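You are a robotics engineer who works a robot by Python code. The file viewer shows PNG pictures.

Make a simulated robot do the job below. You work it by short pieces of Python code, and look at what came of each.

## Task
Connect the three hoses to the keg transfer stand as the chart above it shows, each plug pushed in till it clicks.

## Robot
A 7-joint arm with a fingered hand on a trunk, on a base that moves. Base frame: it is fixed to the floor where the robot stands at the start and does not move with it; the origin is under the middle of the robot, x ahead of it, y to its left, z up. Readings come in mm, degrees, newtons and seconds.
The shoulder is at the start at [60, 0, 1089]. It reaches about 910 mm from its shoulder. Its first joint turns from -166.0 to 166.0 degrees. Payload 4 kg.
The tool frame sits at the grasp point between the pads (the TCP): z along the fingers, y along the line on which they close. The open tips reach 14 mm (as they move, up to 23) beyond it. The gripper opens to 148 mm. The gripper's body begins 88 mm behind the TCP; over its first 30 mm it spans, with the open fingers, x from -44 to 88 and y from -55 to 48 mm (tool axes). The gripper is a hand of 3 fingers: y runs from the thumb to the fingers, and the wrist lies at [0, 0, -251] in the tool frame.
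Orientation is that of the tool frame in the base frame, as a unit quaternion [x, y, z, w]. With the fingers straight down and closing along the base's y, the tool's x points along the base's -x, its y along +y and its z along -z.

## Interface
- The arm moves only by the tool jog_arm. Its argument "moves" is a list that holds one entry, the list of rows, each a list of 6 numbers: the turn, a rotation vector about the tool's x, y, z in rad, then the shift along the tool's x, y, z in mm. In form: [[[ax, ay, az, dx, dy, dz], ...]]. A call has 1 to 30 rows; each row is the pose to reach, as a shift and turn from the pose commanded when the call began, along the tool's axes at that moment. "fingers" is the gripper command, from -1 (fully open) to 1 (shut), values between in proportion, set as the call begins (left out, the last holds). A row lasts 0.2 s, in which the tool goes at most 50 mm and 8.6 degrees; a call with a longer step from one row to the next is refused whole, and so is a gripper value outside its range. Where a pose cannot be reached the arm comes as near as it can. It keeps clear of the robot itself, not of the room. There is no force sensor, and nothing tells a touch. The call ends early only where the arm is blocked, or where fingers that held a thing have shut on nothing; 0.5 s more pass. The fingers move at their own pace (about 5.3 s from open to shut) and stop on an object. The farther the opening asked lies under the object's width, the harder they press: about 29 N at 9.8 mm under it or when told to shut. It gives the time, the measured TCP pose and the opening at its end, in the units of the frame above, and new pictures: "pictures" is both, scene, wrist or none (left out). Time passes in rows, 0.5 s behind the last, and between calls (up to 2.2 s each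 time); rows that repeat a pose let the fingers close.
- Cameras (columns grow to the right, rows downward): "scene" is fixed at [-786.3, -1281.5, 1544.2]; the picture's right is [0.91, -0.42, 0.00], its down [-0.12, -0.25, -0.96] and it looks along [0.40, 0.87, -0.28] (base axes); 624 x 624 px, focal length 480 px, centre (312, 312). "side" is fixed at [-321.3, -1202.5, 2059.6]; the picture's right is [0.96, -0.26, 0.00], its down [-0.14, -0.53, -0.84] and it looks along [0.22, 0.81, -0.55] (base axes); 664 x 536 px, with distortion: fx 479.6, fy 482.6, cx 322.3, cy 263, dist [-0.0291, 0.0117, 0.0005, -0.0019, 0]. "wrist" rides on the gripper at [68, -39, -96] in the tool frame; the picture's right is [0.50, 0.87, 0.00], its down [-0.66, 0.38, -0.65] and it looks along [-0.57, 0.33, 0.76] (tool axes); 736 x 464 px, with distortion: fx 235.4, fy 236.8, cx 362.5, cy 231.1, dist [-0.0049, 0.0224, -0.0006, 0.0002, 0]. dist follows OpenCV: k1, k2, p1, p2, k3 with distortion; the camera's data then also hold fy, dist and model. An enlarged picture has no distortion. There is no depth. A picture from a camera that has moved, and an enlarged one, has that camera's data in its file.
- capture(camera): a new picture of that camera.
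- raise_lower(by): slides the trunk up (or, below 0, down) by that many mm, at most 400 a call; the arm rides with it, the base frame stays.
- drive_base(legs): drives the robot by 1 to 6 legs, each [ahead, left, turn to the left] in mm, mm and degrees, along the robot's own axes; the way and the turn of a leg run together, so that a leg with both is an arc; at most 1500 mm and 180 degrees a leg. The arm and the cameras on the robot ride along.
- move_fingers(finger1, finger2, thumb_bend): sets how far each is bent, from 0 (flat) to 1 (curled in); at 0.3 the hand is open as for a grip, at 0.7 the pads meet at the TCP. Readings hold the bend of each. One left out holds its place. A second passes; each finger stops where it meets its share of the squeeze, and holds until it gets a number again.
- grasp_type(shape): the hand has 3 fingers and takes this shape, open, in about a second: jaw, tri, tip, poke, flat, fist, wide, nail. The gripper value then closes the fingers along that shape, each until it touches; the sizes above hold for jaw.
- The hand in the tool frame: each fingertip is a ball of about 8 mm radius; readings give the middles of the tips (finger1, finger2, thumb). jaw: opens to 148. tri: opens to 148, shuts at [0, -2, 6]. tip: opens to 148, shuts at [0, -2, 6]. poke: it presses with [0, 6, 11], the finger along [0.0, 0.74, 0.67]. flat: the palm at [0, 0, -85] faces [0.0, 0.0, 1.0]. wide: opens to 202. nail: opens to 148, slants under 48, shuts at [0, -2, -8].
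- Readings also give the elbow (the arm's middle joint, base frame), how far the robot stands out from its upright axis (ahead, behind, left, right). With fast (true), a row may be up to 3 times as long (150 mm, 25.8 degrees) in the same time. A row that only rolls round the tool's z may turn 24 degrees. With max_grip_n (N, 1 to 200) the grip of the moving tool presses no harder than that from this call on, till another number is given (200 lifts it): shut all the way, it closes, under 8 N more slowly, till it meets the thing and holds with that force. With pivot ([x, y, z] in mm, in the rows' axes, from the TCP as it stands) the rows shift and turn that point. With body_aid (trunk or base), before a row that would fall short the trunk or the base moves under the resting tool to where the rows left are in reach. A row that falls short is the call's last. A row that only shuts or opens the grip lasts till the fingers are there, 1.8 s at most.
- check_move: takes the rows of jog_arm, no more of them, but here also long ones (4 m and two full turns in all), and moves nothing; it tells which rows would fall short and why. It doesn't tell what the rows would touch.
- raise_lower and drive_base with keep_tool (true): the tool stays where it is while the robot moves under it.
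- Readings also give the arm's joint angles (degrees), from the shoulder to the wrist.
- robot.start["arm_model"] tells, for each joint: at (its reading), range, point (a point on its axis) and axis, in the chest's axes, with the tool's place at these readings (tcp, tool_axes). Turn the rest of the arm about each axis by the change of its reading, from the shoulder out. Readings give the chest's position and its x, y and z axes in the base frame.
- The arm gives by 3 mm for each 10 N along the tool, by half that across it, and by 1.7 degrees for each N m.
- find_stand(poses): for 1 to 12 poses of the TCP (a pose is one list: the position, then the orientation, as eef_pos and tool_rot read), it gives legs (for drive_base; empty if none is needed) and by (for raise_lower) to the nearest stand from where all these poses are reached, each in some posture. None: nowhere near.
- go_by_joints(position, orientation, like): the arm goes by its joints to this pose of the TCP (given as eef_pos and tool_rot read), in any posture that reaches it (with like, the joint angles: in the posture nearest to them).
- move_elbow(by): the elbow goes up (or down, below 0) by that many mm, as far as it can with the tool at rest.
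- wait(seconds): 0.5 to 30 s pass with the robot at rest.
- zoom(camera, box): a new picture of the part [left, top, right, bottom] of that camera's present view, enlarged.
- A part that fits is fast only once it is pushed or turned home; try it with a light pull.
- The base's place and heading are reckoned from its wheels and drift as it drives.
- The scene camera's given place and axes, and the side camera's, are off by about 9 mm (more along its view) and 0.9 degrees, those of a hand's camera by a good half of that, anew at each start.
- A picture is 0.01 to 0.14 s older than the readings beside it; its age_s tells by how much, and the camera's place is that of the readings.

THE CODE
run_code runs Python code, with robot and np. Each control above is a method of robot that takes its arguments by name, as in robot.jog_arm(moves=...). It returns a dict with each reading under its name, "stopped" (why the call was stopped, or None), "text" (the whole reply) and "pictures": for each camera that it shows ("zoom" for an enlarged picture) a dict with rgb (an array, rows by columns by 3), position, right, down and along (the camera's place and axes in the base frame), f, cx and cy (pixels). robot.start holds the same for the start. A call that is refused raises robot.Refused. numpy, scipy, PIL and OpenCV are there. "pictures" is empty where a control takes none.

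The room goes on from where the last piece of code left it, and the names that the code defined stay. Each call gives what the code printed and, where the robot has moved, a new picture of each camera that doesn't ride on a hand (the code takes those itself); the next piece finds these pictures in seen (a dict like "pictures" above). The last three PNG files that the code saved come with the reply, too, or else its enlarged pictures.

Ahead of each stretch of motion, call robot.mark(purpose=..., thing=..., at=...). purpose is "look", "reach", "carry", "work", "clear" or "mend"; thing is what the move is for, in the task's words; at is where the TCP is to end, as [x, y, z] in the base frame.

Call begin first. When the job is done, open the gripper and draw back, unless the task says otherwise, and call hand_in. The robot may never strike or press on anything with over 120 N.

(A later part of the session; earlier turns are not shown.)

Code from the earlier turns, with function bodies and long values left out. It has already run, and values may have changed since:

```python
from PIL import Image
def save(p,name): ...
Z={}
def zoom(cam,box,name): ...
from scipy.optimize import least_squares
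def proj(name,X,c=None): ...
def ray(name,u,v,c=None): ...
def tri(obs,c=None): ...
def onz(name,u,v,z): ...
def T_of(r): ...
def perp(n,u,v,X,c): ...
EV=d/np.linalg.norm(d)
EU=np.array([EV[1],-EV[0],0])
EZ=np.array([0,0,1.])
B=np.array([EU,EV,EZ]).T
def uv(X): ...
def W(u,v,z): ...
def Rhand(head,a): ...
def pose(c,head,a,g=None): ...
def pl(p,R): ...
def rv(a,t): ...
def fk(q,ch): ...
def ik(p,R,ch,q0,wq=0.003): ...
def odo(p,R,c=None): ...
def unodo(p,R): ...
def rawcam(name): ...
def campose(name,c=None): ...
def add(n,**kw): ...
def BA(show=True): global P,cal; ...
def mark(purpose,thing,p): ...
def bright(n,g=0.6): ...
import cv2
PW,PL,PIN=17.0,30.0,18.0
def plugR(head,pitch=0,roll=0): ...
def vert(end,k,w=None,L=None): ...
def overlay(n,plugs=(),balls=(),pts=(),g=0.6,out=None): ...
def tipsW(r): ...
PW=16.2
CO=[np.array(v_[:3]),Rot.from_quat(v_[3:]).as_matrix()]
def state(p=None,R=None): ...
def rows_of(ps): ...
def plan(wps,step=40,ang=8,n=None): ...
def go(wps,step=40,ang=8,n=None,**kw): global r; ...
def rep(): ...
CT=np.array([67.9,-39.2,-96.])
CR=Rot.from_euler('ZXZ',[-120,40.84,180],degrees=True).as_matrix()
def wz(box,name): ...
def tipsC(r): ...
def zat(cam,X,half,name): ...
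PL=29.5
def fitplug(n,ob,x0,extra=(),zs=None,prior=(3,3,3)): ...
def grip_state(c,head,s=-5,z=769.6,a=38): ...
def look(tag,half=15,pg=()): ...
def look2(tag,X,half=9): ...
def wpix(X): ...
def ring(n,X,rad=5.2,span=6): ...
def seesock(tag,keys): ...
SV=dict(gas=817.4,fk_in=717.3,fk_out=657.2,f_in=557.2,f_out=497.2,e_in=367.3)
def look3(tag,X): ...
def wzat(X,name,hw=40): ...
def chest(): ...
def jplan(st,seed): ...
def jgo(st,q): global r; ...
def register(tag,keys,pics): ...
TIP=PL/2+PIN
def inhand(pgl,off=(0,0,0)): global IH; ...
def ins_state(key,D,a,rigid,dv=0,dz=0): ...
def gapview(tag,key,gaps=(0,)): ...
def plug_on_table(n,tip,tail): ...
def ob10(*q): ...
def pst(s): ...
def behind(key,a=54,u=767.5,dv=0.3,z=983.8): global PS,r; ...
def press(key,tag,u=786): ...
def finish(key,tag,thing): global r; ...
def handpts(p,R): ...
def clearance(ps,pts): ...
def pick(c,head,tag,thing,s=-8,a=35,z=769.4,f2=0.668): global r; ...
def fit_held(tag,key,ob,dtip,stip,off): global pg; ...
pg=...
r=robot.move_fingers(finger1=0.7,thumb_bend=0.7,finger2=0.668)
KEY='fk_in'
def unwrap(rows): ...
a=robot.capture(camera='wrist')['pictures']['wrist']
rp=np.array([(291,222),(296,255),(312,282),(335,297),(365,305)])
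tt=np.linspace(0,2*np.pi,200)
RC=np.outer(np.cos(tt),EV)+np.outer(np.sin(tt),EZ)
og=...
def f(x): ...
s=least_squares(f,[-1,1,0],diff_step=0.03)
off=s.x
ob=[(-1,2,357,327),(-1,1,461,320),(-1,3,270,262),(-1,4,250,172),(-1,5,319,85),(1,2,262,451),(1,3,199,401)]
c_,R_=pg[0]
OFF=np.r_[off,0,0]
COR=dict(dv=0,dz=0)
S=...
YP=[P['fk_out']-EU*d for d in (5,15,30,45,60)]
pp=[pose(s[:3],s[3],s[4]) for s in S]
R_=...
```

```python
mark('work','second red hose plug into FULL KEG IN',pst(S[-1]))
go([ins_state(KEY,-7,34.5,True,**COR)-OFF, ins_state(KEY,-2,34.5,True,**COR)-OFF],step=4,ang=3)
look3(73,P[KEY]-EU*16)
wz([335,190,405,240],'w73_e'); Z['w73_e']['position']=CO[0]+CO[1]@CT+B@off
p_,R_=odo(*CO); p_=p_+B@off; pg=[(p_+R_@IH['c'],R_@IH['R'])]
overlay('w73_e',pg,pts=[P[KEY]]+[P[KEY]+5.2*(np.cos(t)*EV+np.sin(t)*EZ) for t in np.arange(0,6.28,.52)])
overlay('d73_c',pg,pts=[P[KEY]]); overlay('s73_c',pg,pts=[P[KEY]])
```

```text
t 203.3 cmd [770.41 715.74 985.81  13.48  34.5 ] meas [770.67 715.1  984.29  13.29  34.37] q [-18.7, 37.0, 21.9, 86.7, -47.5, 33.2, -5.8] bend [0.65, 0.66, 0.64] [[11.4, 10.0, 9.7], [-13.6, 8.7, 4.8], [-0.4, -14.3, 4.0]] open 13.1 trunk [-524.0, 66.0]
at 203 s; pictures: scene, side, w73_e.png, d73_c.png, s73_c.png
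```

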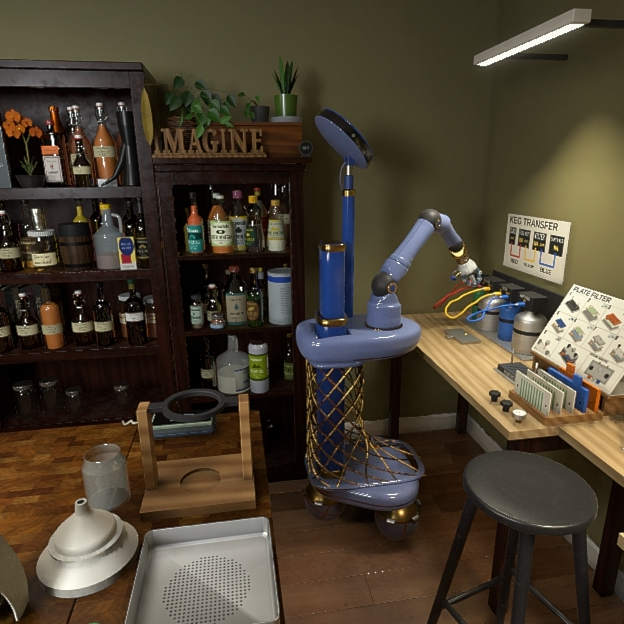

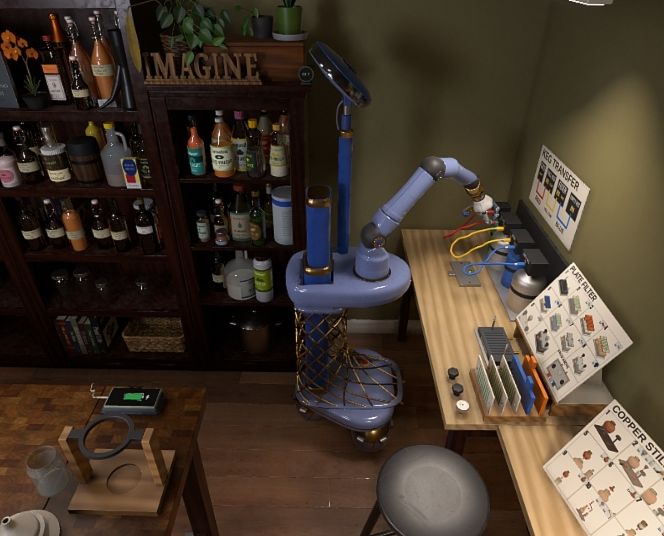

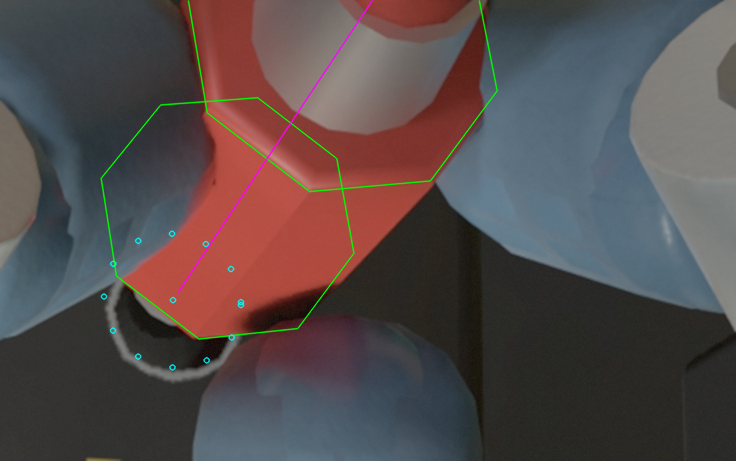

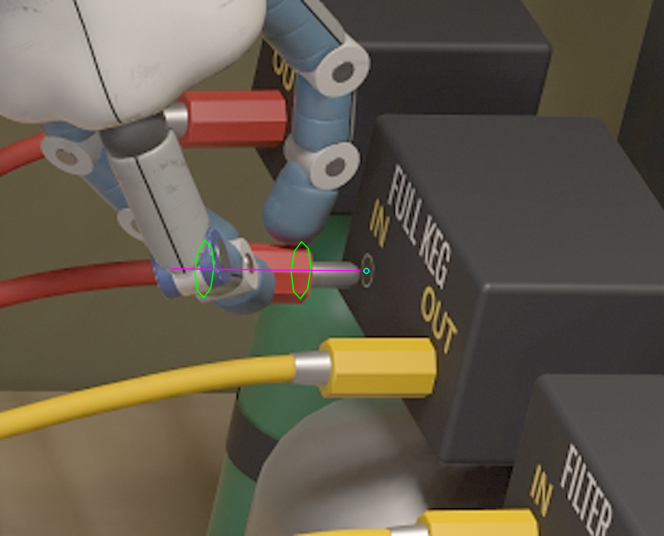

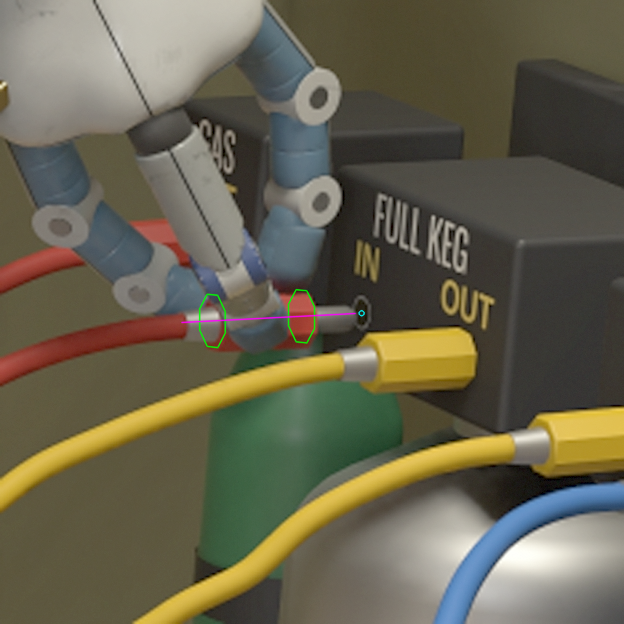

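```python
COR=dict(dv=0.3,dz=1.0)
go([ins_state(KEY,-0.5,34.5,True,**COR)-OFF, ins_state(KEY,5.5,34.5,True,**COR)-OFF],step=3,ang=2)
look3(74,P[KEY]-EU*16)
wz([335,175,415,240],'w74_e'); bright('w74_e'); bright('d74_c'); bright('s74_c')
```

```text
t 204.4 cmd [777.91 716.04 986.81  13.48  34.5 ] meas [777.5  716.33 986.09  13.29  34.37] q [-18.2, 38.0, 22.3, 84.8, -46.9, 34.0, -7.1] bend [0.65, 0.66, 0.64] [[12.1, 8.8, 10.0], [-13.8, 10.5, 5.2], [-0.4, -14.3, 4.0]] open 13.1 trunk [-524.0, 66.0]
at 204 s; pictures: scene, side, w74_e.png, d74_c.png, s74_c.png
```

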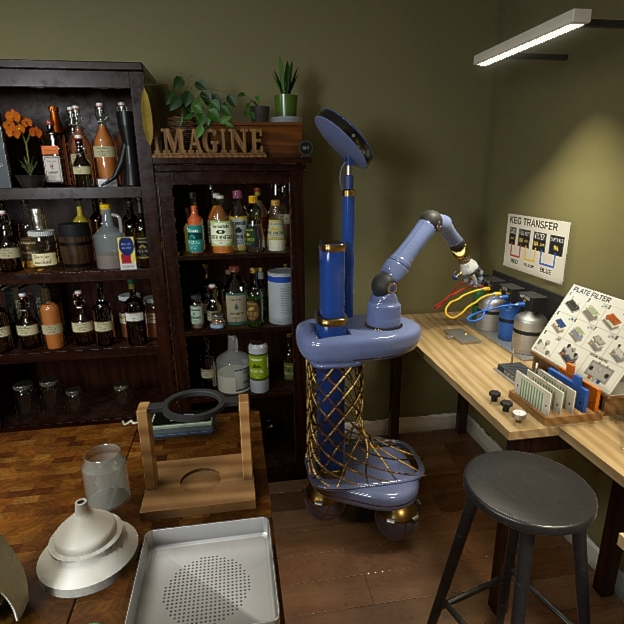

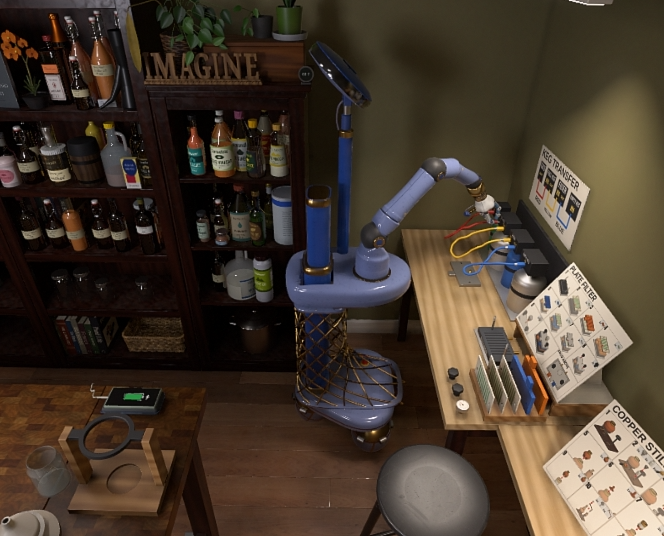

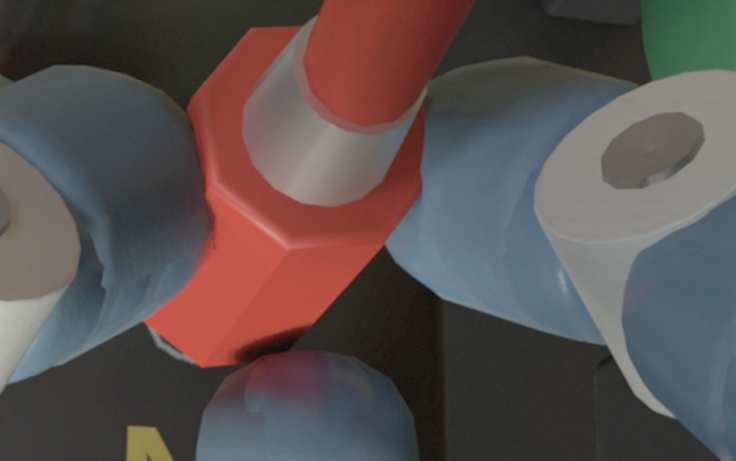

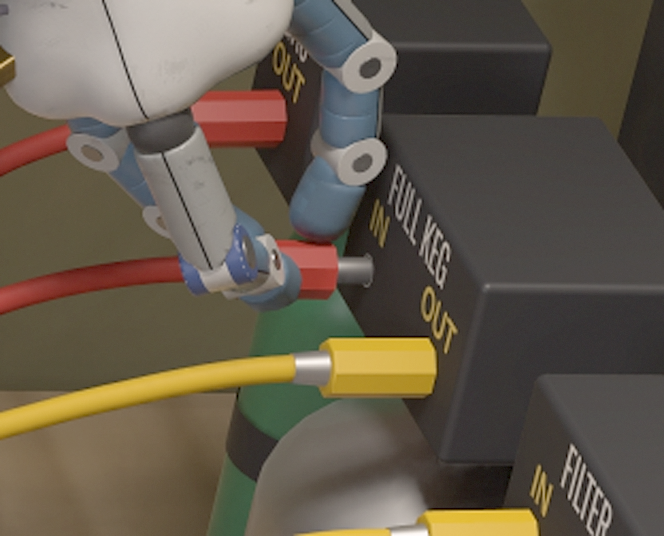

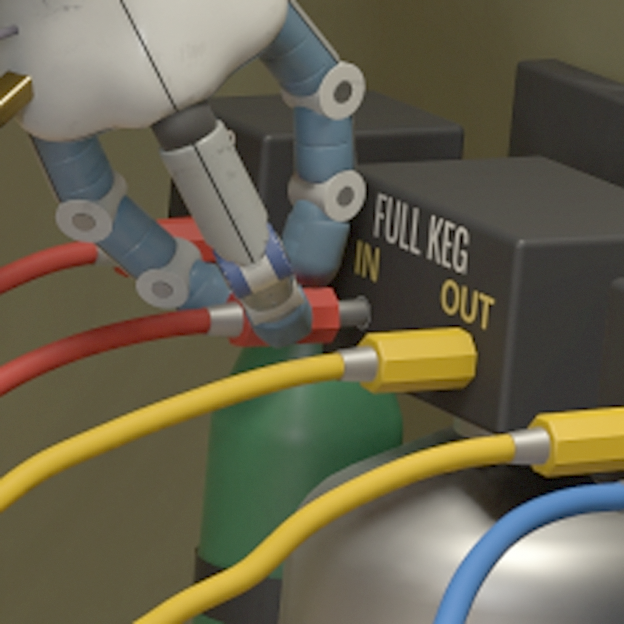

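```python
S=[ins_state(KEY,D,a,False,**COR)-OFF for D,a in ((8.5,41),(11.5,49),(17,50))]
for s_,h in zip(S,(373.5,373.5,373.5)): s_[3]=h
print(np.round(S,1))
go(S,step=2.8,ang=3.2)
look3(75,P[KEY]-EU*16); gapview(75,KEY)
wz([335,175,415,240],'w75_e'); bright('w75_e'); bright('s75_c')
```

```text
[[781.1 715.9 986.5 373.5  41. ]
 [784.3 715.8 986.1 373.5  49. ]
 [789.9 715.8 986.1 373.5  50. ]]
t 206.1 cmd [789.87 715.82 986.1   13.5   50.  ] meas [786.44 715.95 986.19  13.62  49.97] q [-40.8, 34.1, -8.5, 98.4, -87.7, 12.0, 44.5] bend [0.64, 0.66, 0.64] [[13.0, 8.6, 10.1], [-14.1, 8.6, 5.1], [-0.4, -14.3, 4.0]] open 12.5 trunk [-524.0, 66.0]
at 206 s; pictures: scene, side, d75_g.png, w75_e.png, s75_c.png
```

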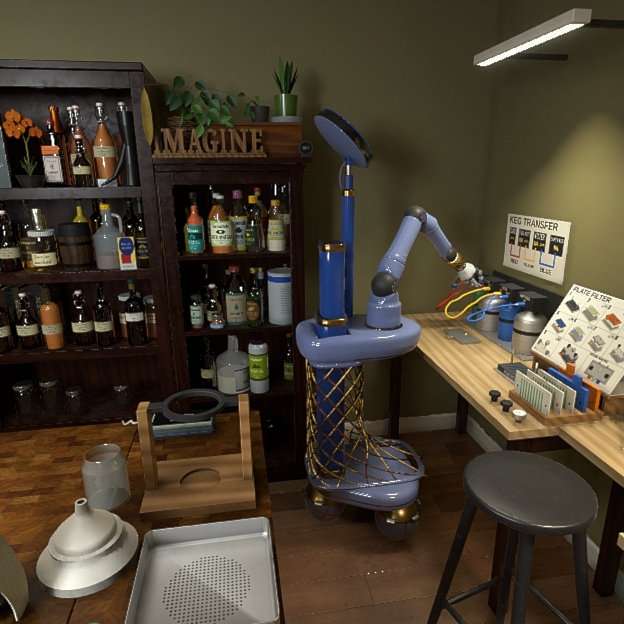

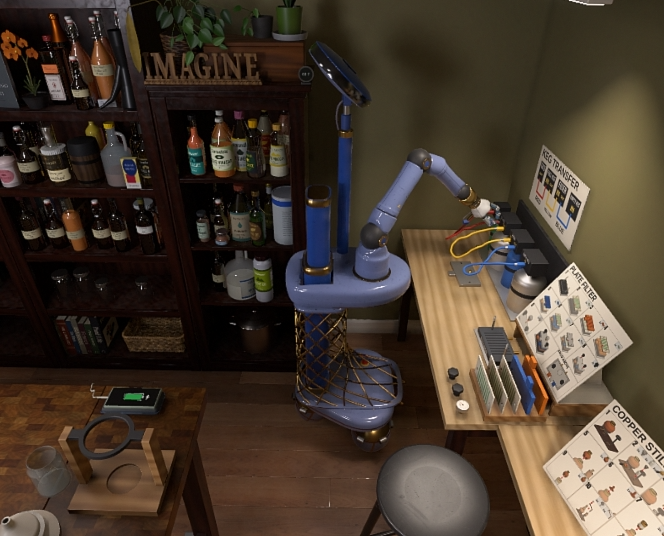

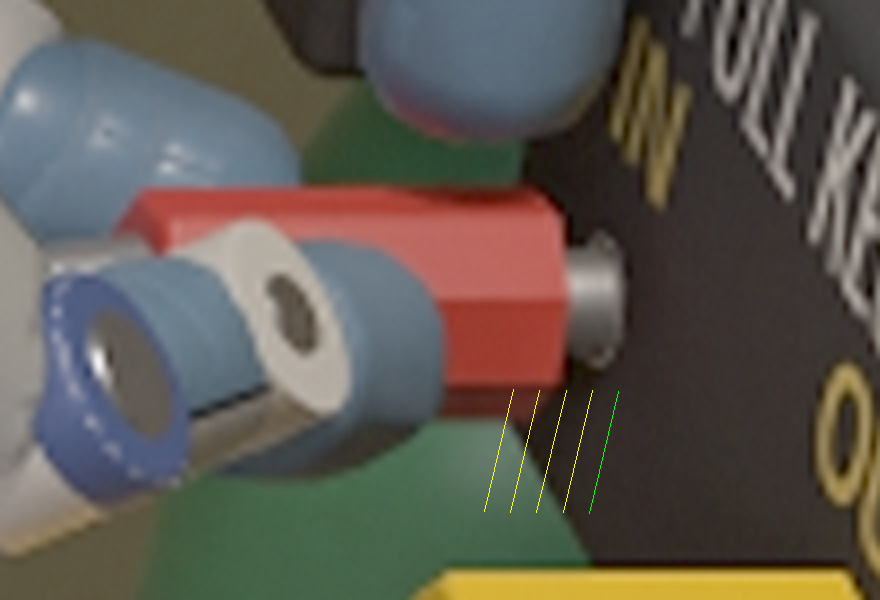

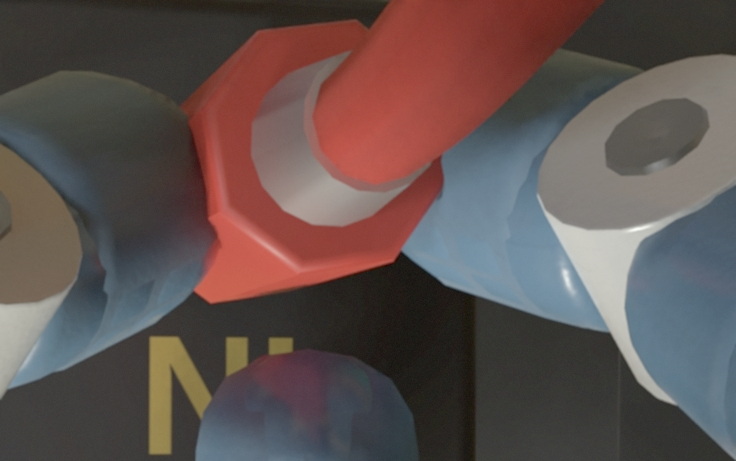

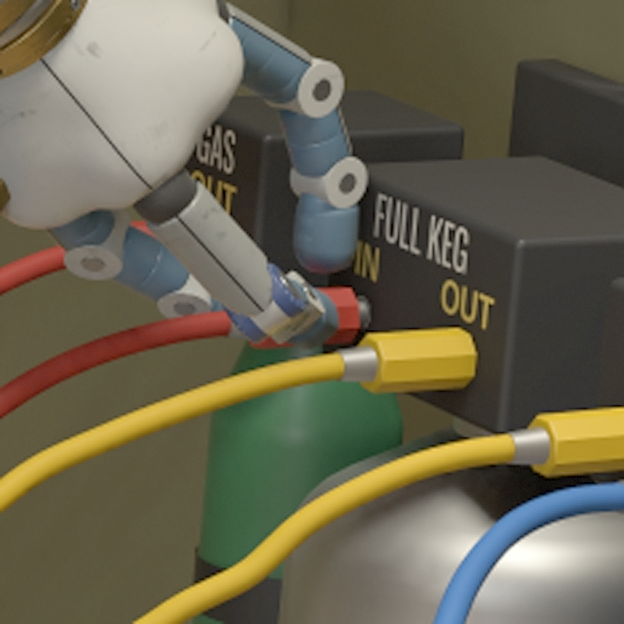

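```python
ps,_=plan([[768.5,SV[KEY]-0.5,984.3,359,53],[785.5,SV[KEY]-0.5,984.3,359,53]],9,8)
c=robot.check_move(moves=[rows_of(ps)]); print(c['text']); assert 'every row' in c['text']
mark('work','second red hose plug, press home',pst([785.5,SV[KEY]-0.5,984.3,359,53]))
behind(KEY,a=53,u=768.5,dv=-0.5,z=984.3)
look3(76,P[KEY]-EU*16); gapview(76,KEY); bright('w76_d'); bright('s76_c')
```

```text
every row is in reach
fingertips at the last pose, as now bent (base frame): [[964.0, 470.0, 984.0], [969.0, 454.0, 1005.0], [950.0, 446.0, 987.0]]
t 208.2 cmd [768.5 716.8 984.3  -1.   53. ] meas [768.75 716.24 983.32  -1.11  53.18] q [-48.1, 35.9, -8.8, 97.9, -82.9, 28.9, 54.4] bend [0.62, 0.66, 0.61] [[20.5, 12.4, 5.6], [-14.1, 7.9, 4.5], [-1.0, -22.8, 5.7]] open 24.9 trunk [-524.0, 66.0]
t 209.6 cmd [768.5 716.8 984.3  -1.   53. ] meas [768.14 716.47 983.42  -0.82  53.08] q [-48.1, 35.8, -8.8, 98.0, -82.9, 28.7, 54.3] bend [0.68, 0.63, 0.68] [[11.1, 6.5, 6.0], [-17.9, 10.7, 5.5], [0.6, -12.2, 5.8]] open 6.2 trunk [-524.0, 66.0]
at 210 s; pictures: scene, side, d76_g.png, w76_d.png, s76_c.png
```

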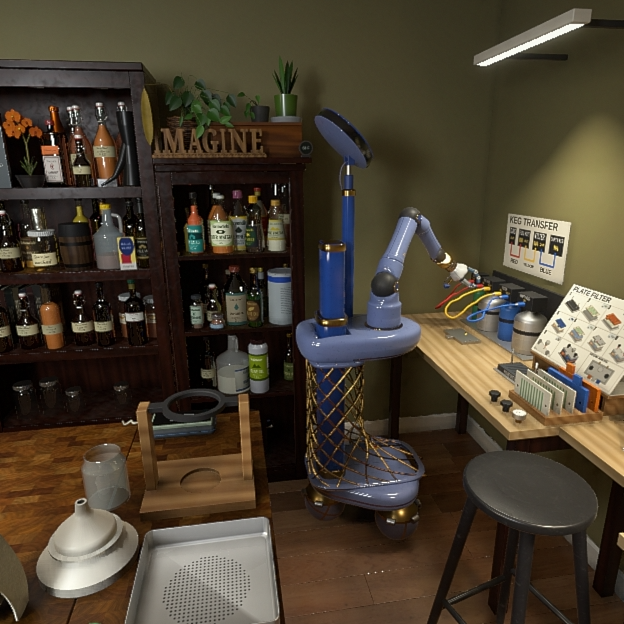

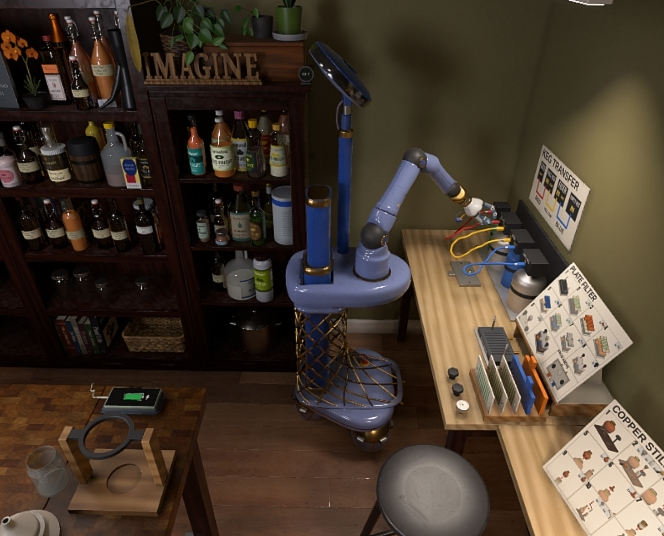

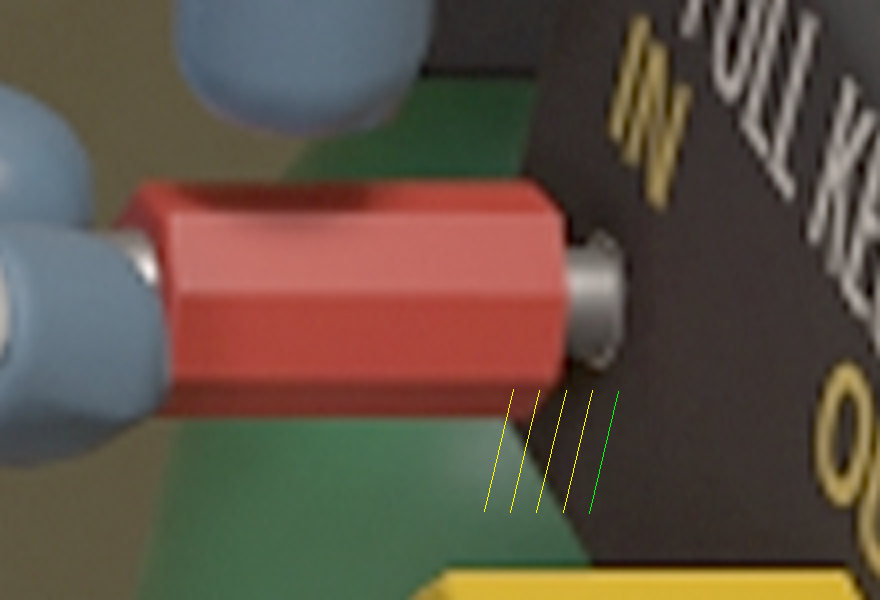

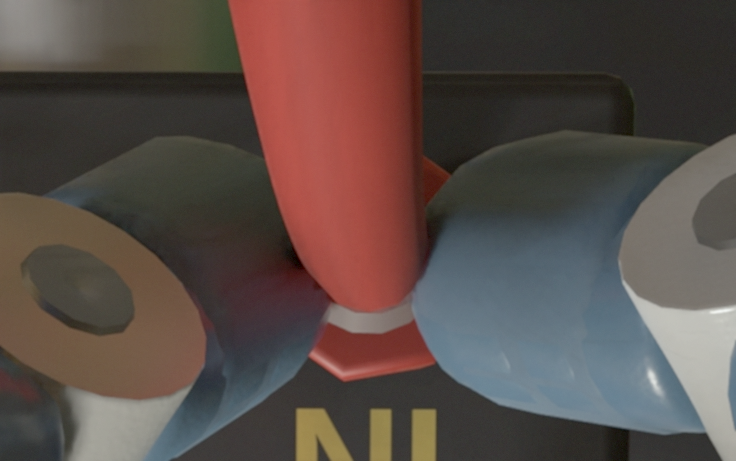

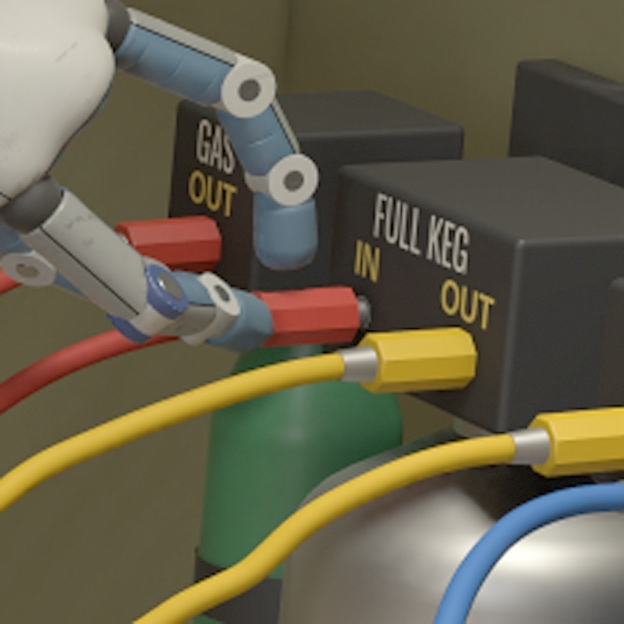

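```python
assert 4<r['opening']<10
press(KEY,77,u=785.5)
```

```text
t 211.5 cmd [785.5 716.8 984.3  -1.   53. ] meas [778.3  716.11 987.73  -1.15  52.65] q [-46.4, 37.0, -8.0, 95.3, -80.3, 28.5, 50.6] bend [0.68, 0.63, 0.69] [[3.5, 13.5, 5.7], [-17.9, 10.7, 5.5], [0.1, -10.5, 6.6]] open 8.9 trunk [-524.0, 66.0]
at 211 s; pictures: scene, side, d77_g.png, w77_d.png, s77_c.png
```

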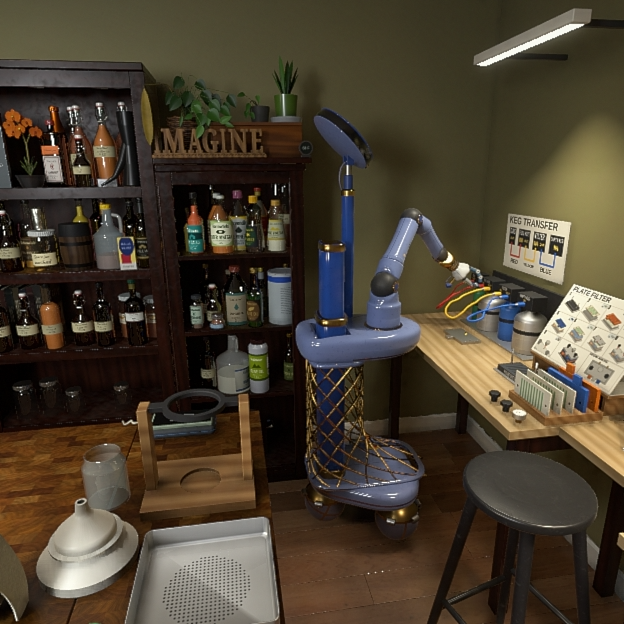

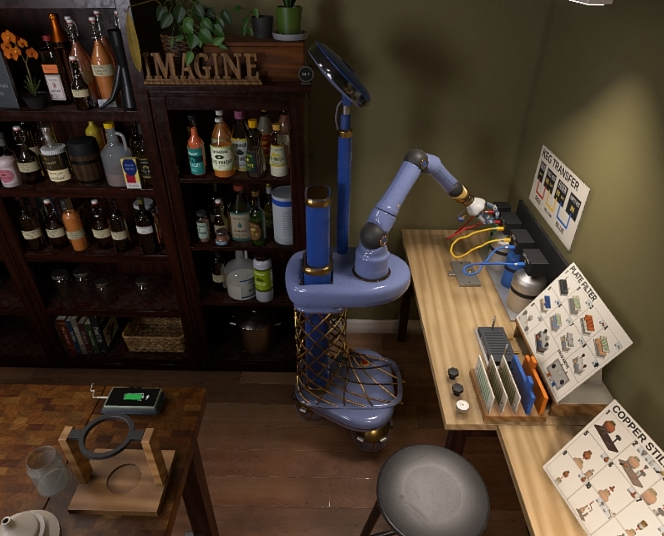

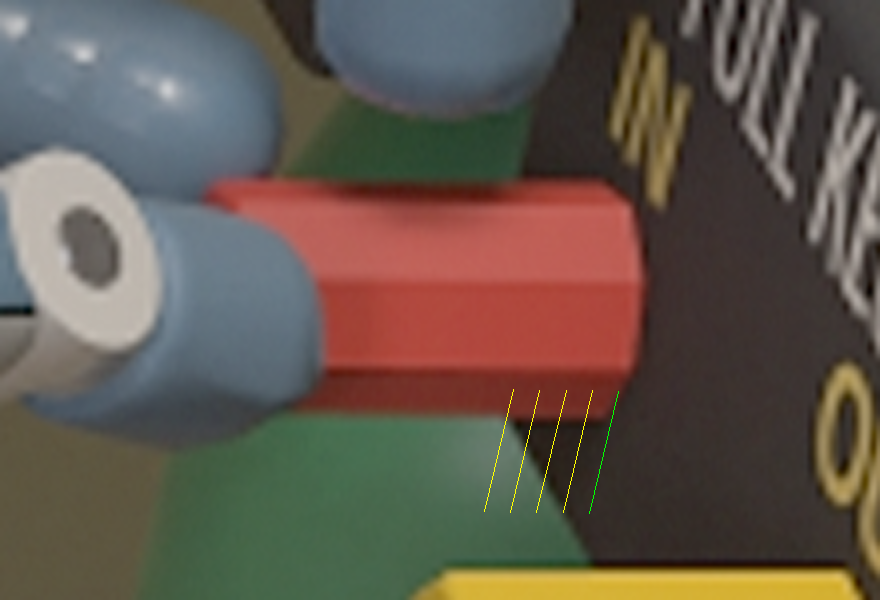

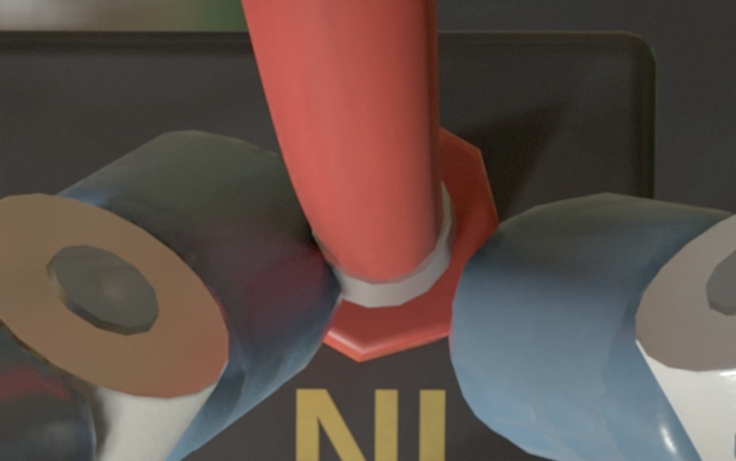

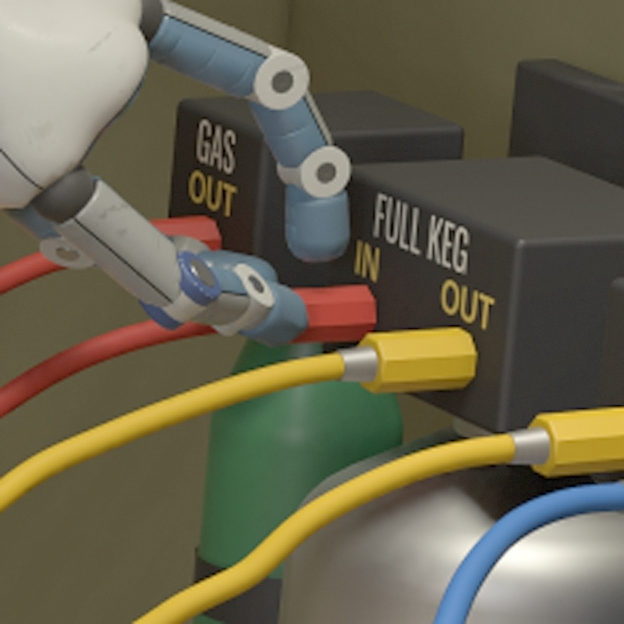

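```python
s=list(PS); s[0]=772.5; s[2]+=0.7
mark('work','second red hose plug, light pull',pst(s)); go([s],step=4.5)
gapview(78,KEY)
mark('clear','second red hose plug',pst([620,690,1130,350,40])); r=robot.move_fingers(finger1=0.615,thumb_bend=0.615); rep()
look3(79,P[KEY]-EU*16); gapview(79,KEY); bright('w79_d'); Image.open('d78_g.png').copy().save('d78_g.png')
```

```text
t 212.8 cmd [772.5 716.8 985.   -1.   53. ] meas [772.82 718.29 983.72  -0.97  53.15] q [-47.6, 36.4, -8.7, 97.0, -82.5, 28.5, 53.5] bend [0.69, 0.63, 0.66] [[6.0, 9.8, 5.4], [-17.9, 10.7, 5.5], [-0.1, -12.6, 3.7]] open 8.3 trunk [-524.0, 66.0]
t 213.9 cmd [772.5 716.8 985.   -1.   53. ] meas [772.64 718.14 984.02  -0.97  53.05] q [-47.6, 36.3, -8.7, 97.0, -82.4, 28.6, 53.4] bend [0.61, 0.63, 0.61] [[20.7, 13.3, 6.2], [-17.9, 10.7, 5.5], [0.5, -24.0, 5.3]] open 27.4 trunk [-524.0, 66.0]
at 214 s; pictures: scene, side, d79_g.png, w79_d.png, d78_g.png
```

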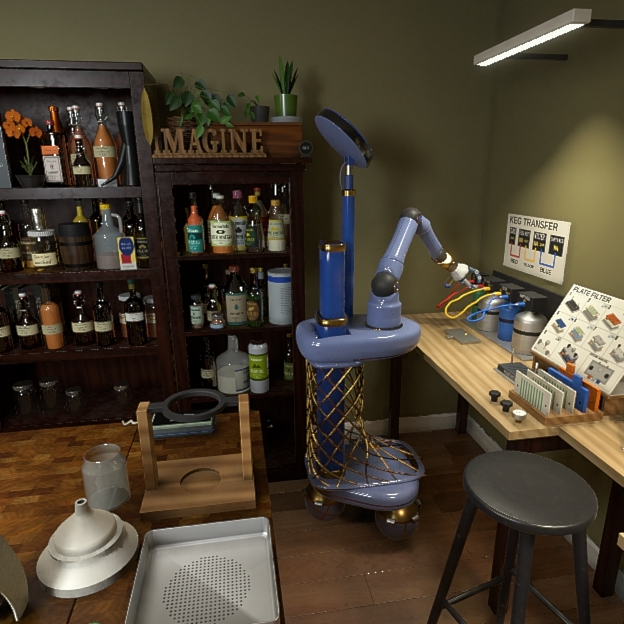

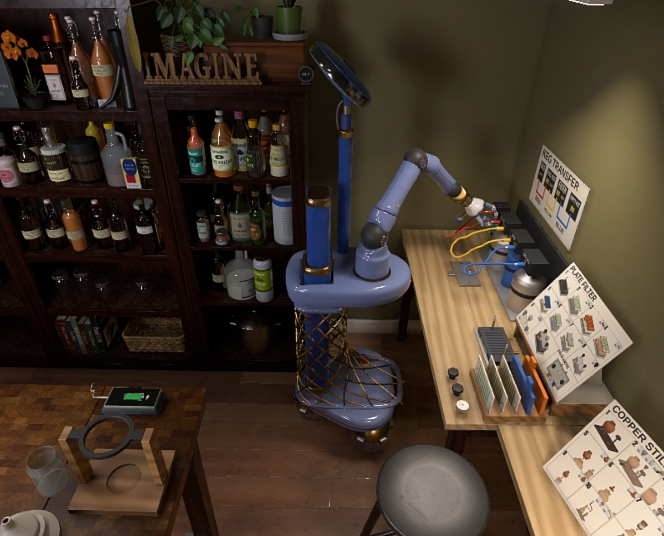

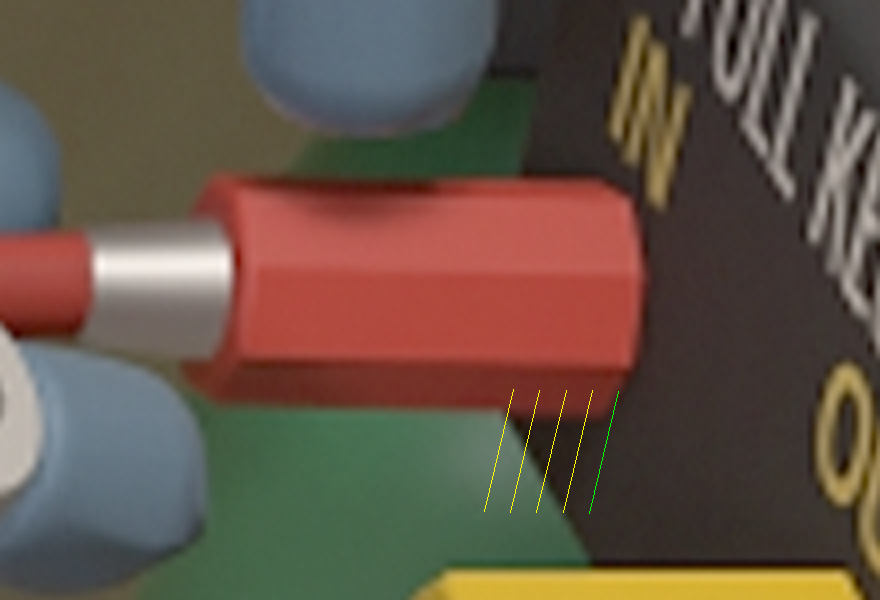

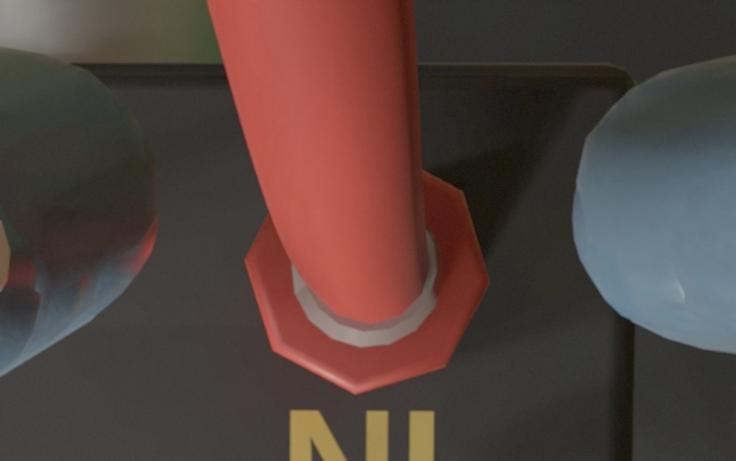

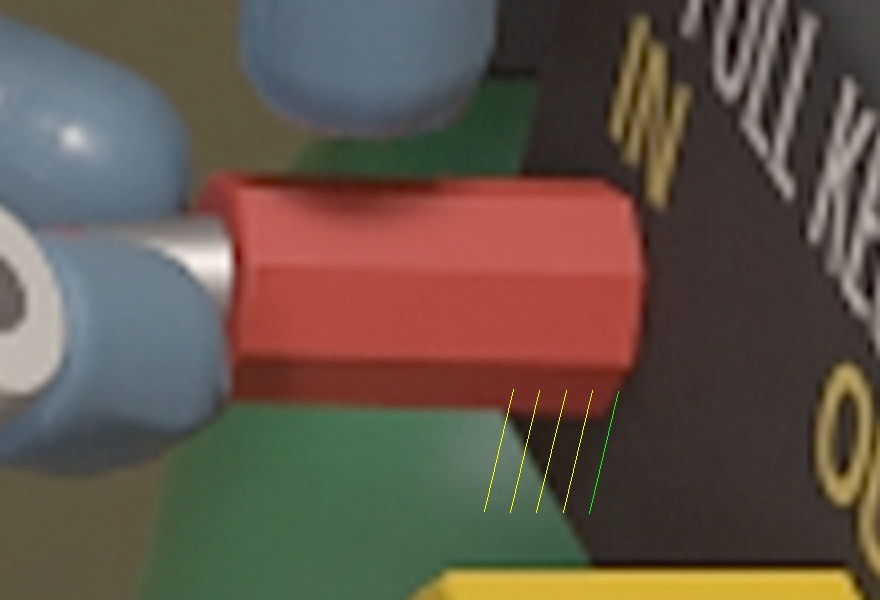

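```python
w1=[[766,716.8,1005,358,52],[735,714,1055,355,47]]; w2=[[570,680,1140,345,38]]
ps,_=plan(w1+w2,30,8); c=robot.check_move(moves=[rows_of(ps)]); print(c['text']); assert 'every row' in c['text']
mark('clear','keg transfer stand',pst(w2[0]))
go(w1,step=22)
go(w2,n=14,fingers=-1,pictures='wrist')
save(r['pictures']['wrist'],'w80.png')
zoom('side',[420,180,560,293],'d80_z'); bright('d80_z',.7)
zoom('scene',[415,200,585,370],'s80_z'); bright('s80_z',.7)
```

```text
every row is in reach
fingertips at the last pose, as now bent (base frame): [[748.0, 505.0, 1138.0], [758.0, 473.0, 1158.0], [725.0, 469.0, 1138.0]]
t 215.0 cmd [ 735.  714. 1055.   -5.   47.] meas [ 736.5   713.04 1054.18   -4.95   46.88] q [-42.8, 27.0, 0.8, 94.2, -59.1, 40.0, 29.1] bend [0.61, 0.63, 0.61] [[20.7, 13.3, 6.2], [-17.8, 10.1, 6.1], [0.5, -24.0, 5.3]] open 27.4 trunk [-524.0, 66.0]
t 218.2 cmd [ 570.  680. 1140.  -15.   38.] meas [ 570.4   679.99 1140.92  -14.63   38.29] q [-48.5, 5.7, 7.8, 103.8, -41.7, 63.3, 28.1] bend [0.04, 0.04, 0.0] [[95.1, 54.8, -12.0], [-96.5, 54.9, -12.3], [-0.8, -109.3, -14.0]] open 201.9 trunk [-524.0, 66.0]
at 218 s; pictures: scene, side, w80.png, d80_z.png, s80_z.png
```

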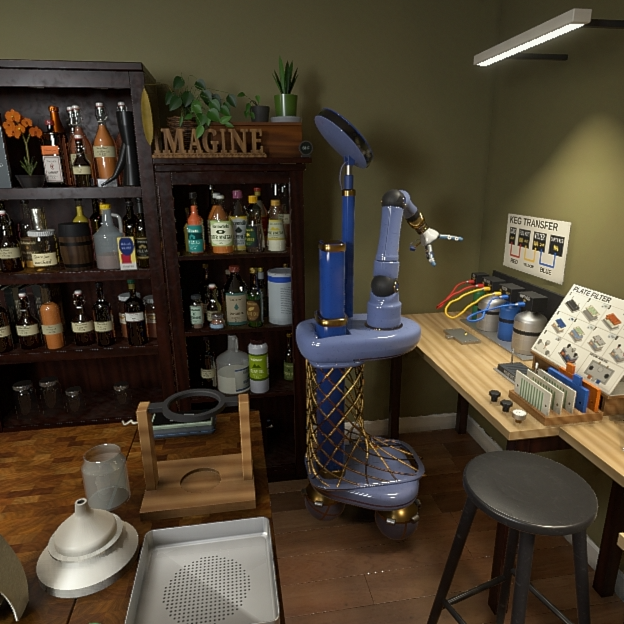

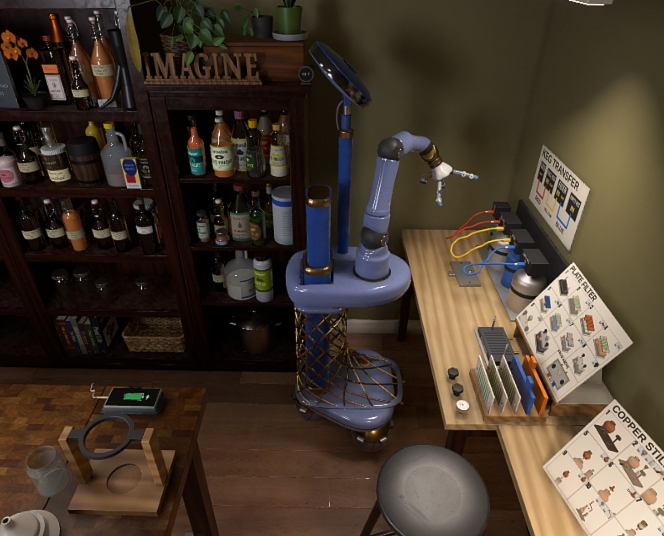

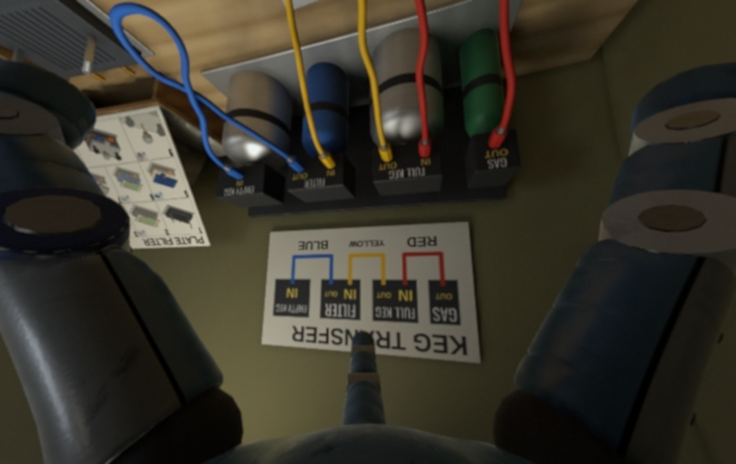

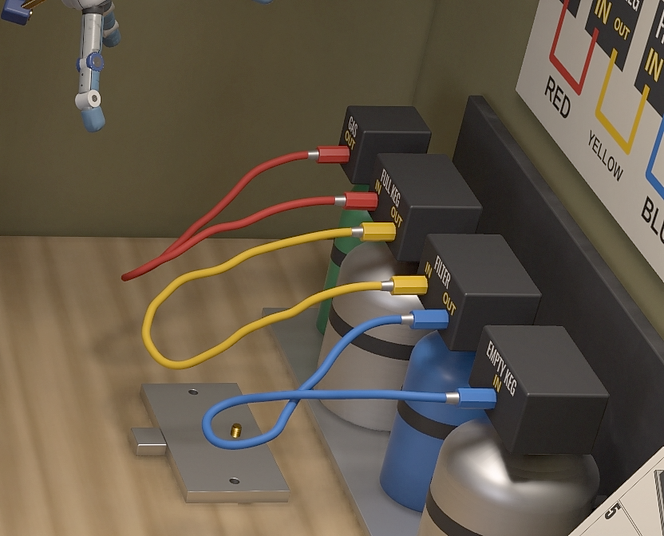

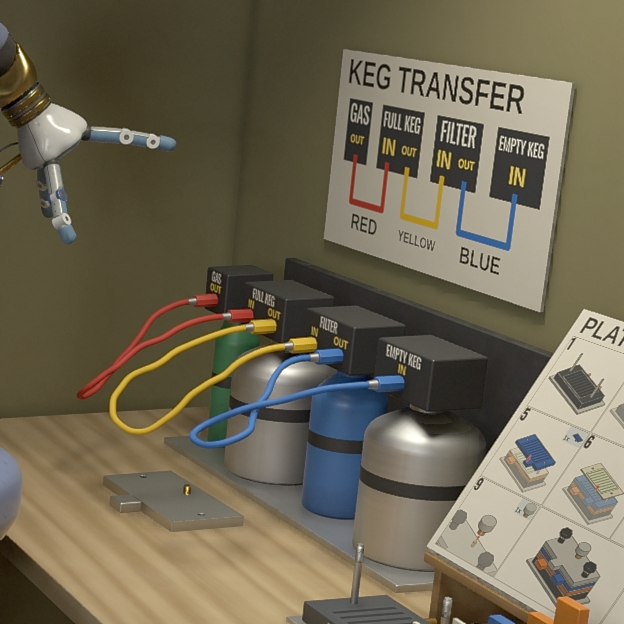

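```python
ims=[]
for k in ('gas','fk_in','fk_out','f_in','f_out','e_in'):
    gapview('81'+k,k); im=np.array(Image.open('d81%s_g.png'%k)); im=cv2.resize(im,None,fx=.55,fy=.55,interpolation=cv2.INTER_AREA); cv2.putText(im,k,(8,24),0,.8,(255,255,255),2); ims.append(im)
Image.fromarray(np.vstack([np.hstack(ims[i:i+2]) for i in (0,2,4)])).save('final_gaps.png')
for cam,box in (('side',(390,170,664,536)),('scene',(400,200,624,560))):
    a=(robot.start['pictures'][cam] if cam in robot.start['pictures'] else Z['d_full' if cam=='side' else 's_full'])['rgb']; b=robot.capture(camera=cam)['pictures'][cam]['rgb']
    cr=lambda x:cv2.resize(x[box[1]:box[3],box[0]:box[2]],None,fx=2.4,fy=2.4,interpolation=cv2.INTER_CUBIC)
    Image.fromarray(np.hstack([cr(a),cr(b)])).save('final_%s.png'%cam)
```

```text
at 218 s; pictures: final_gaps.png, final_side.png, final_scene.png
```

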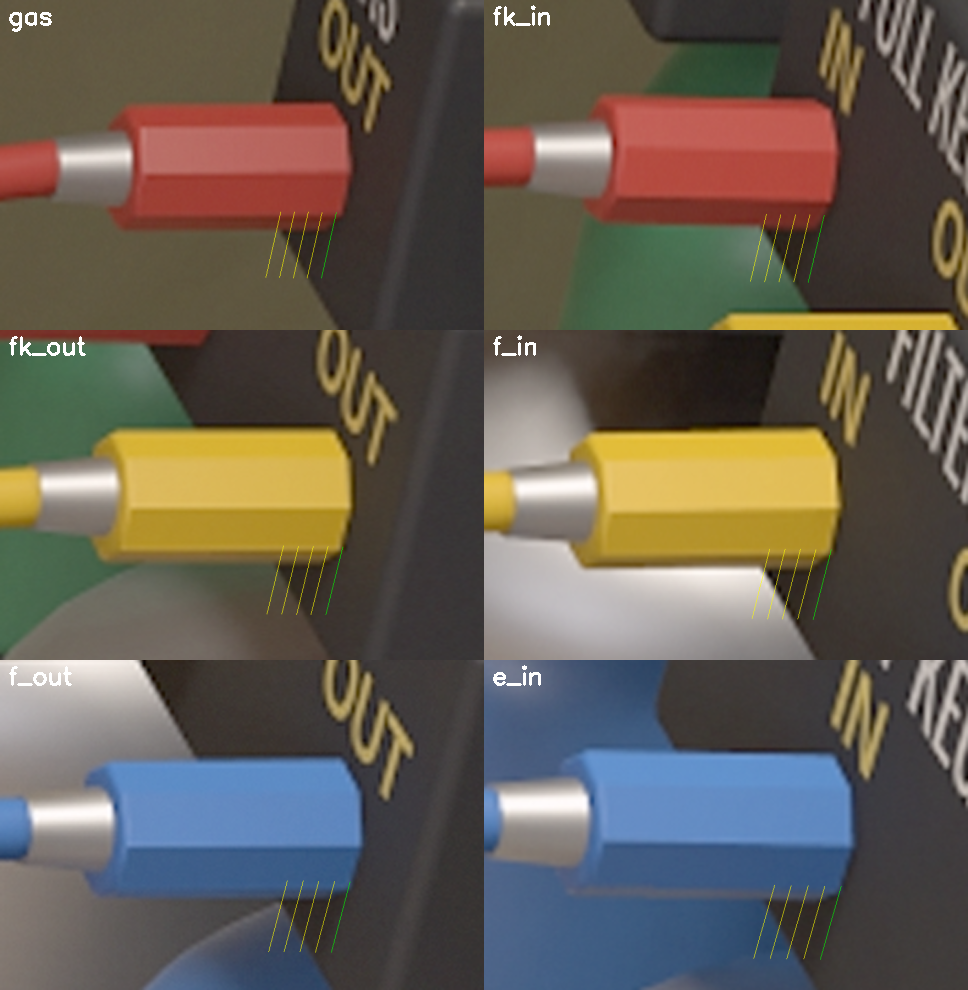

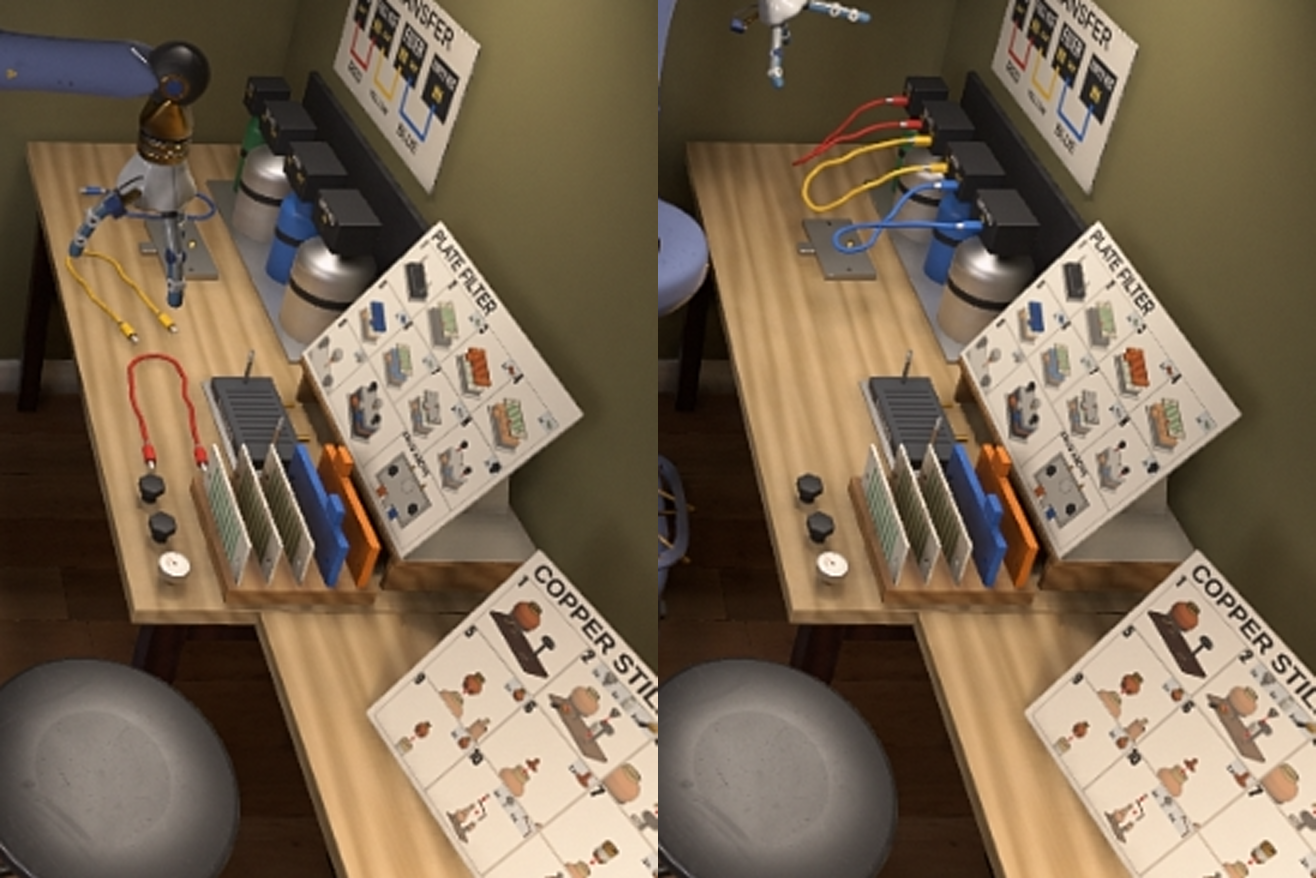

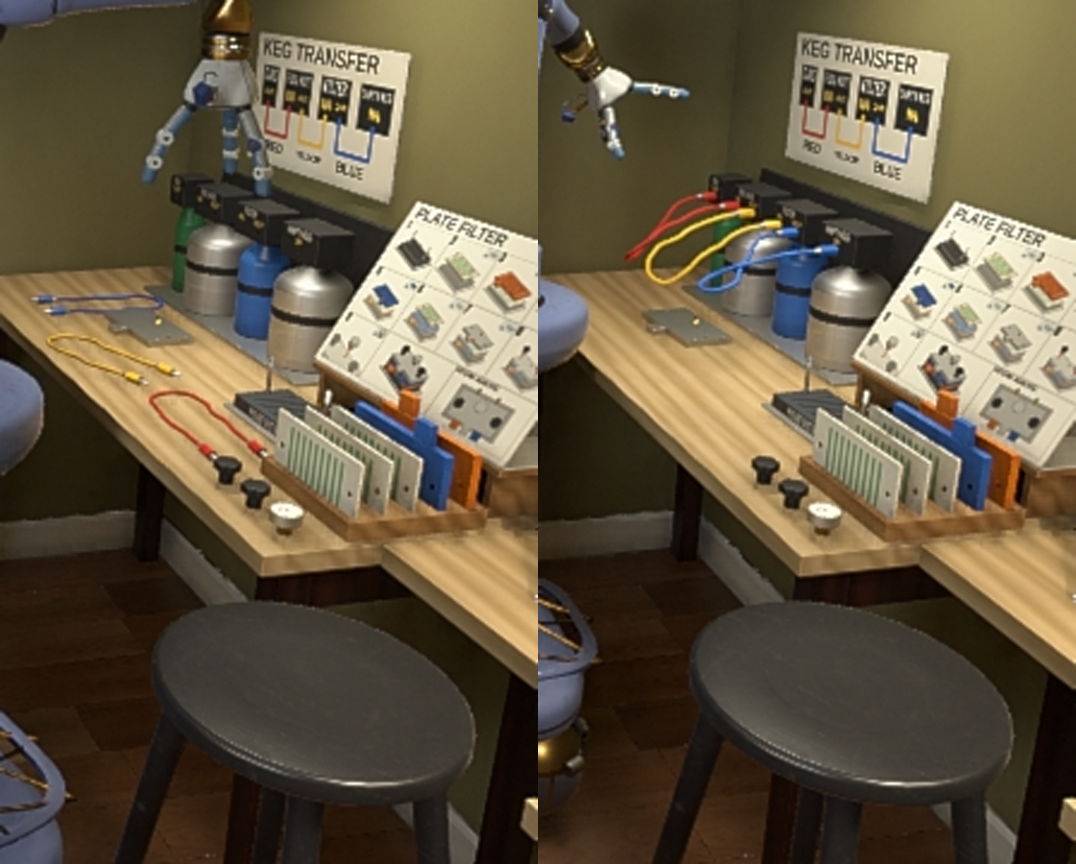

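Request:
hand_in()

```text
Handed in.
```

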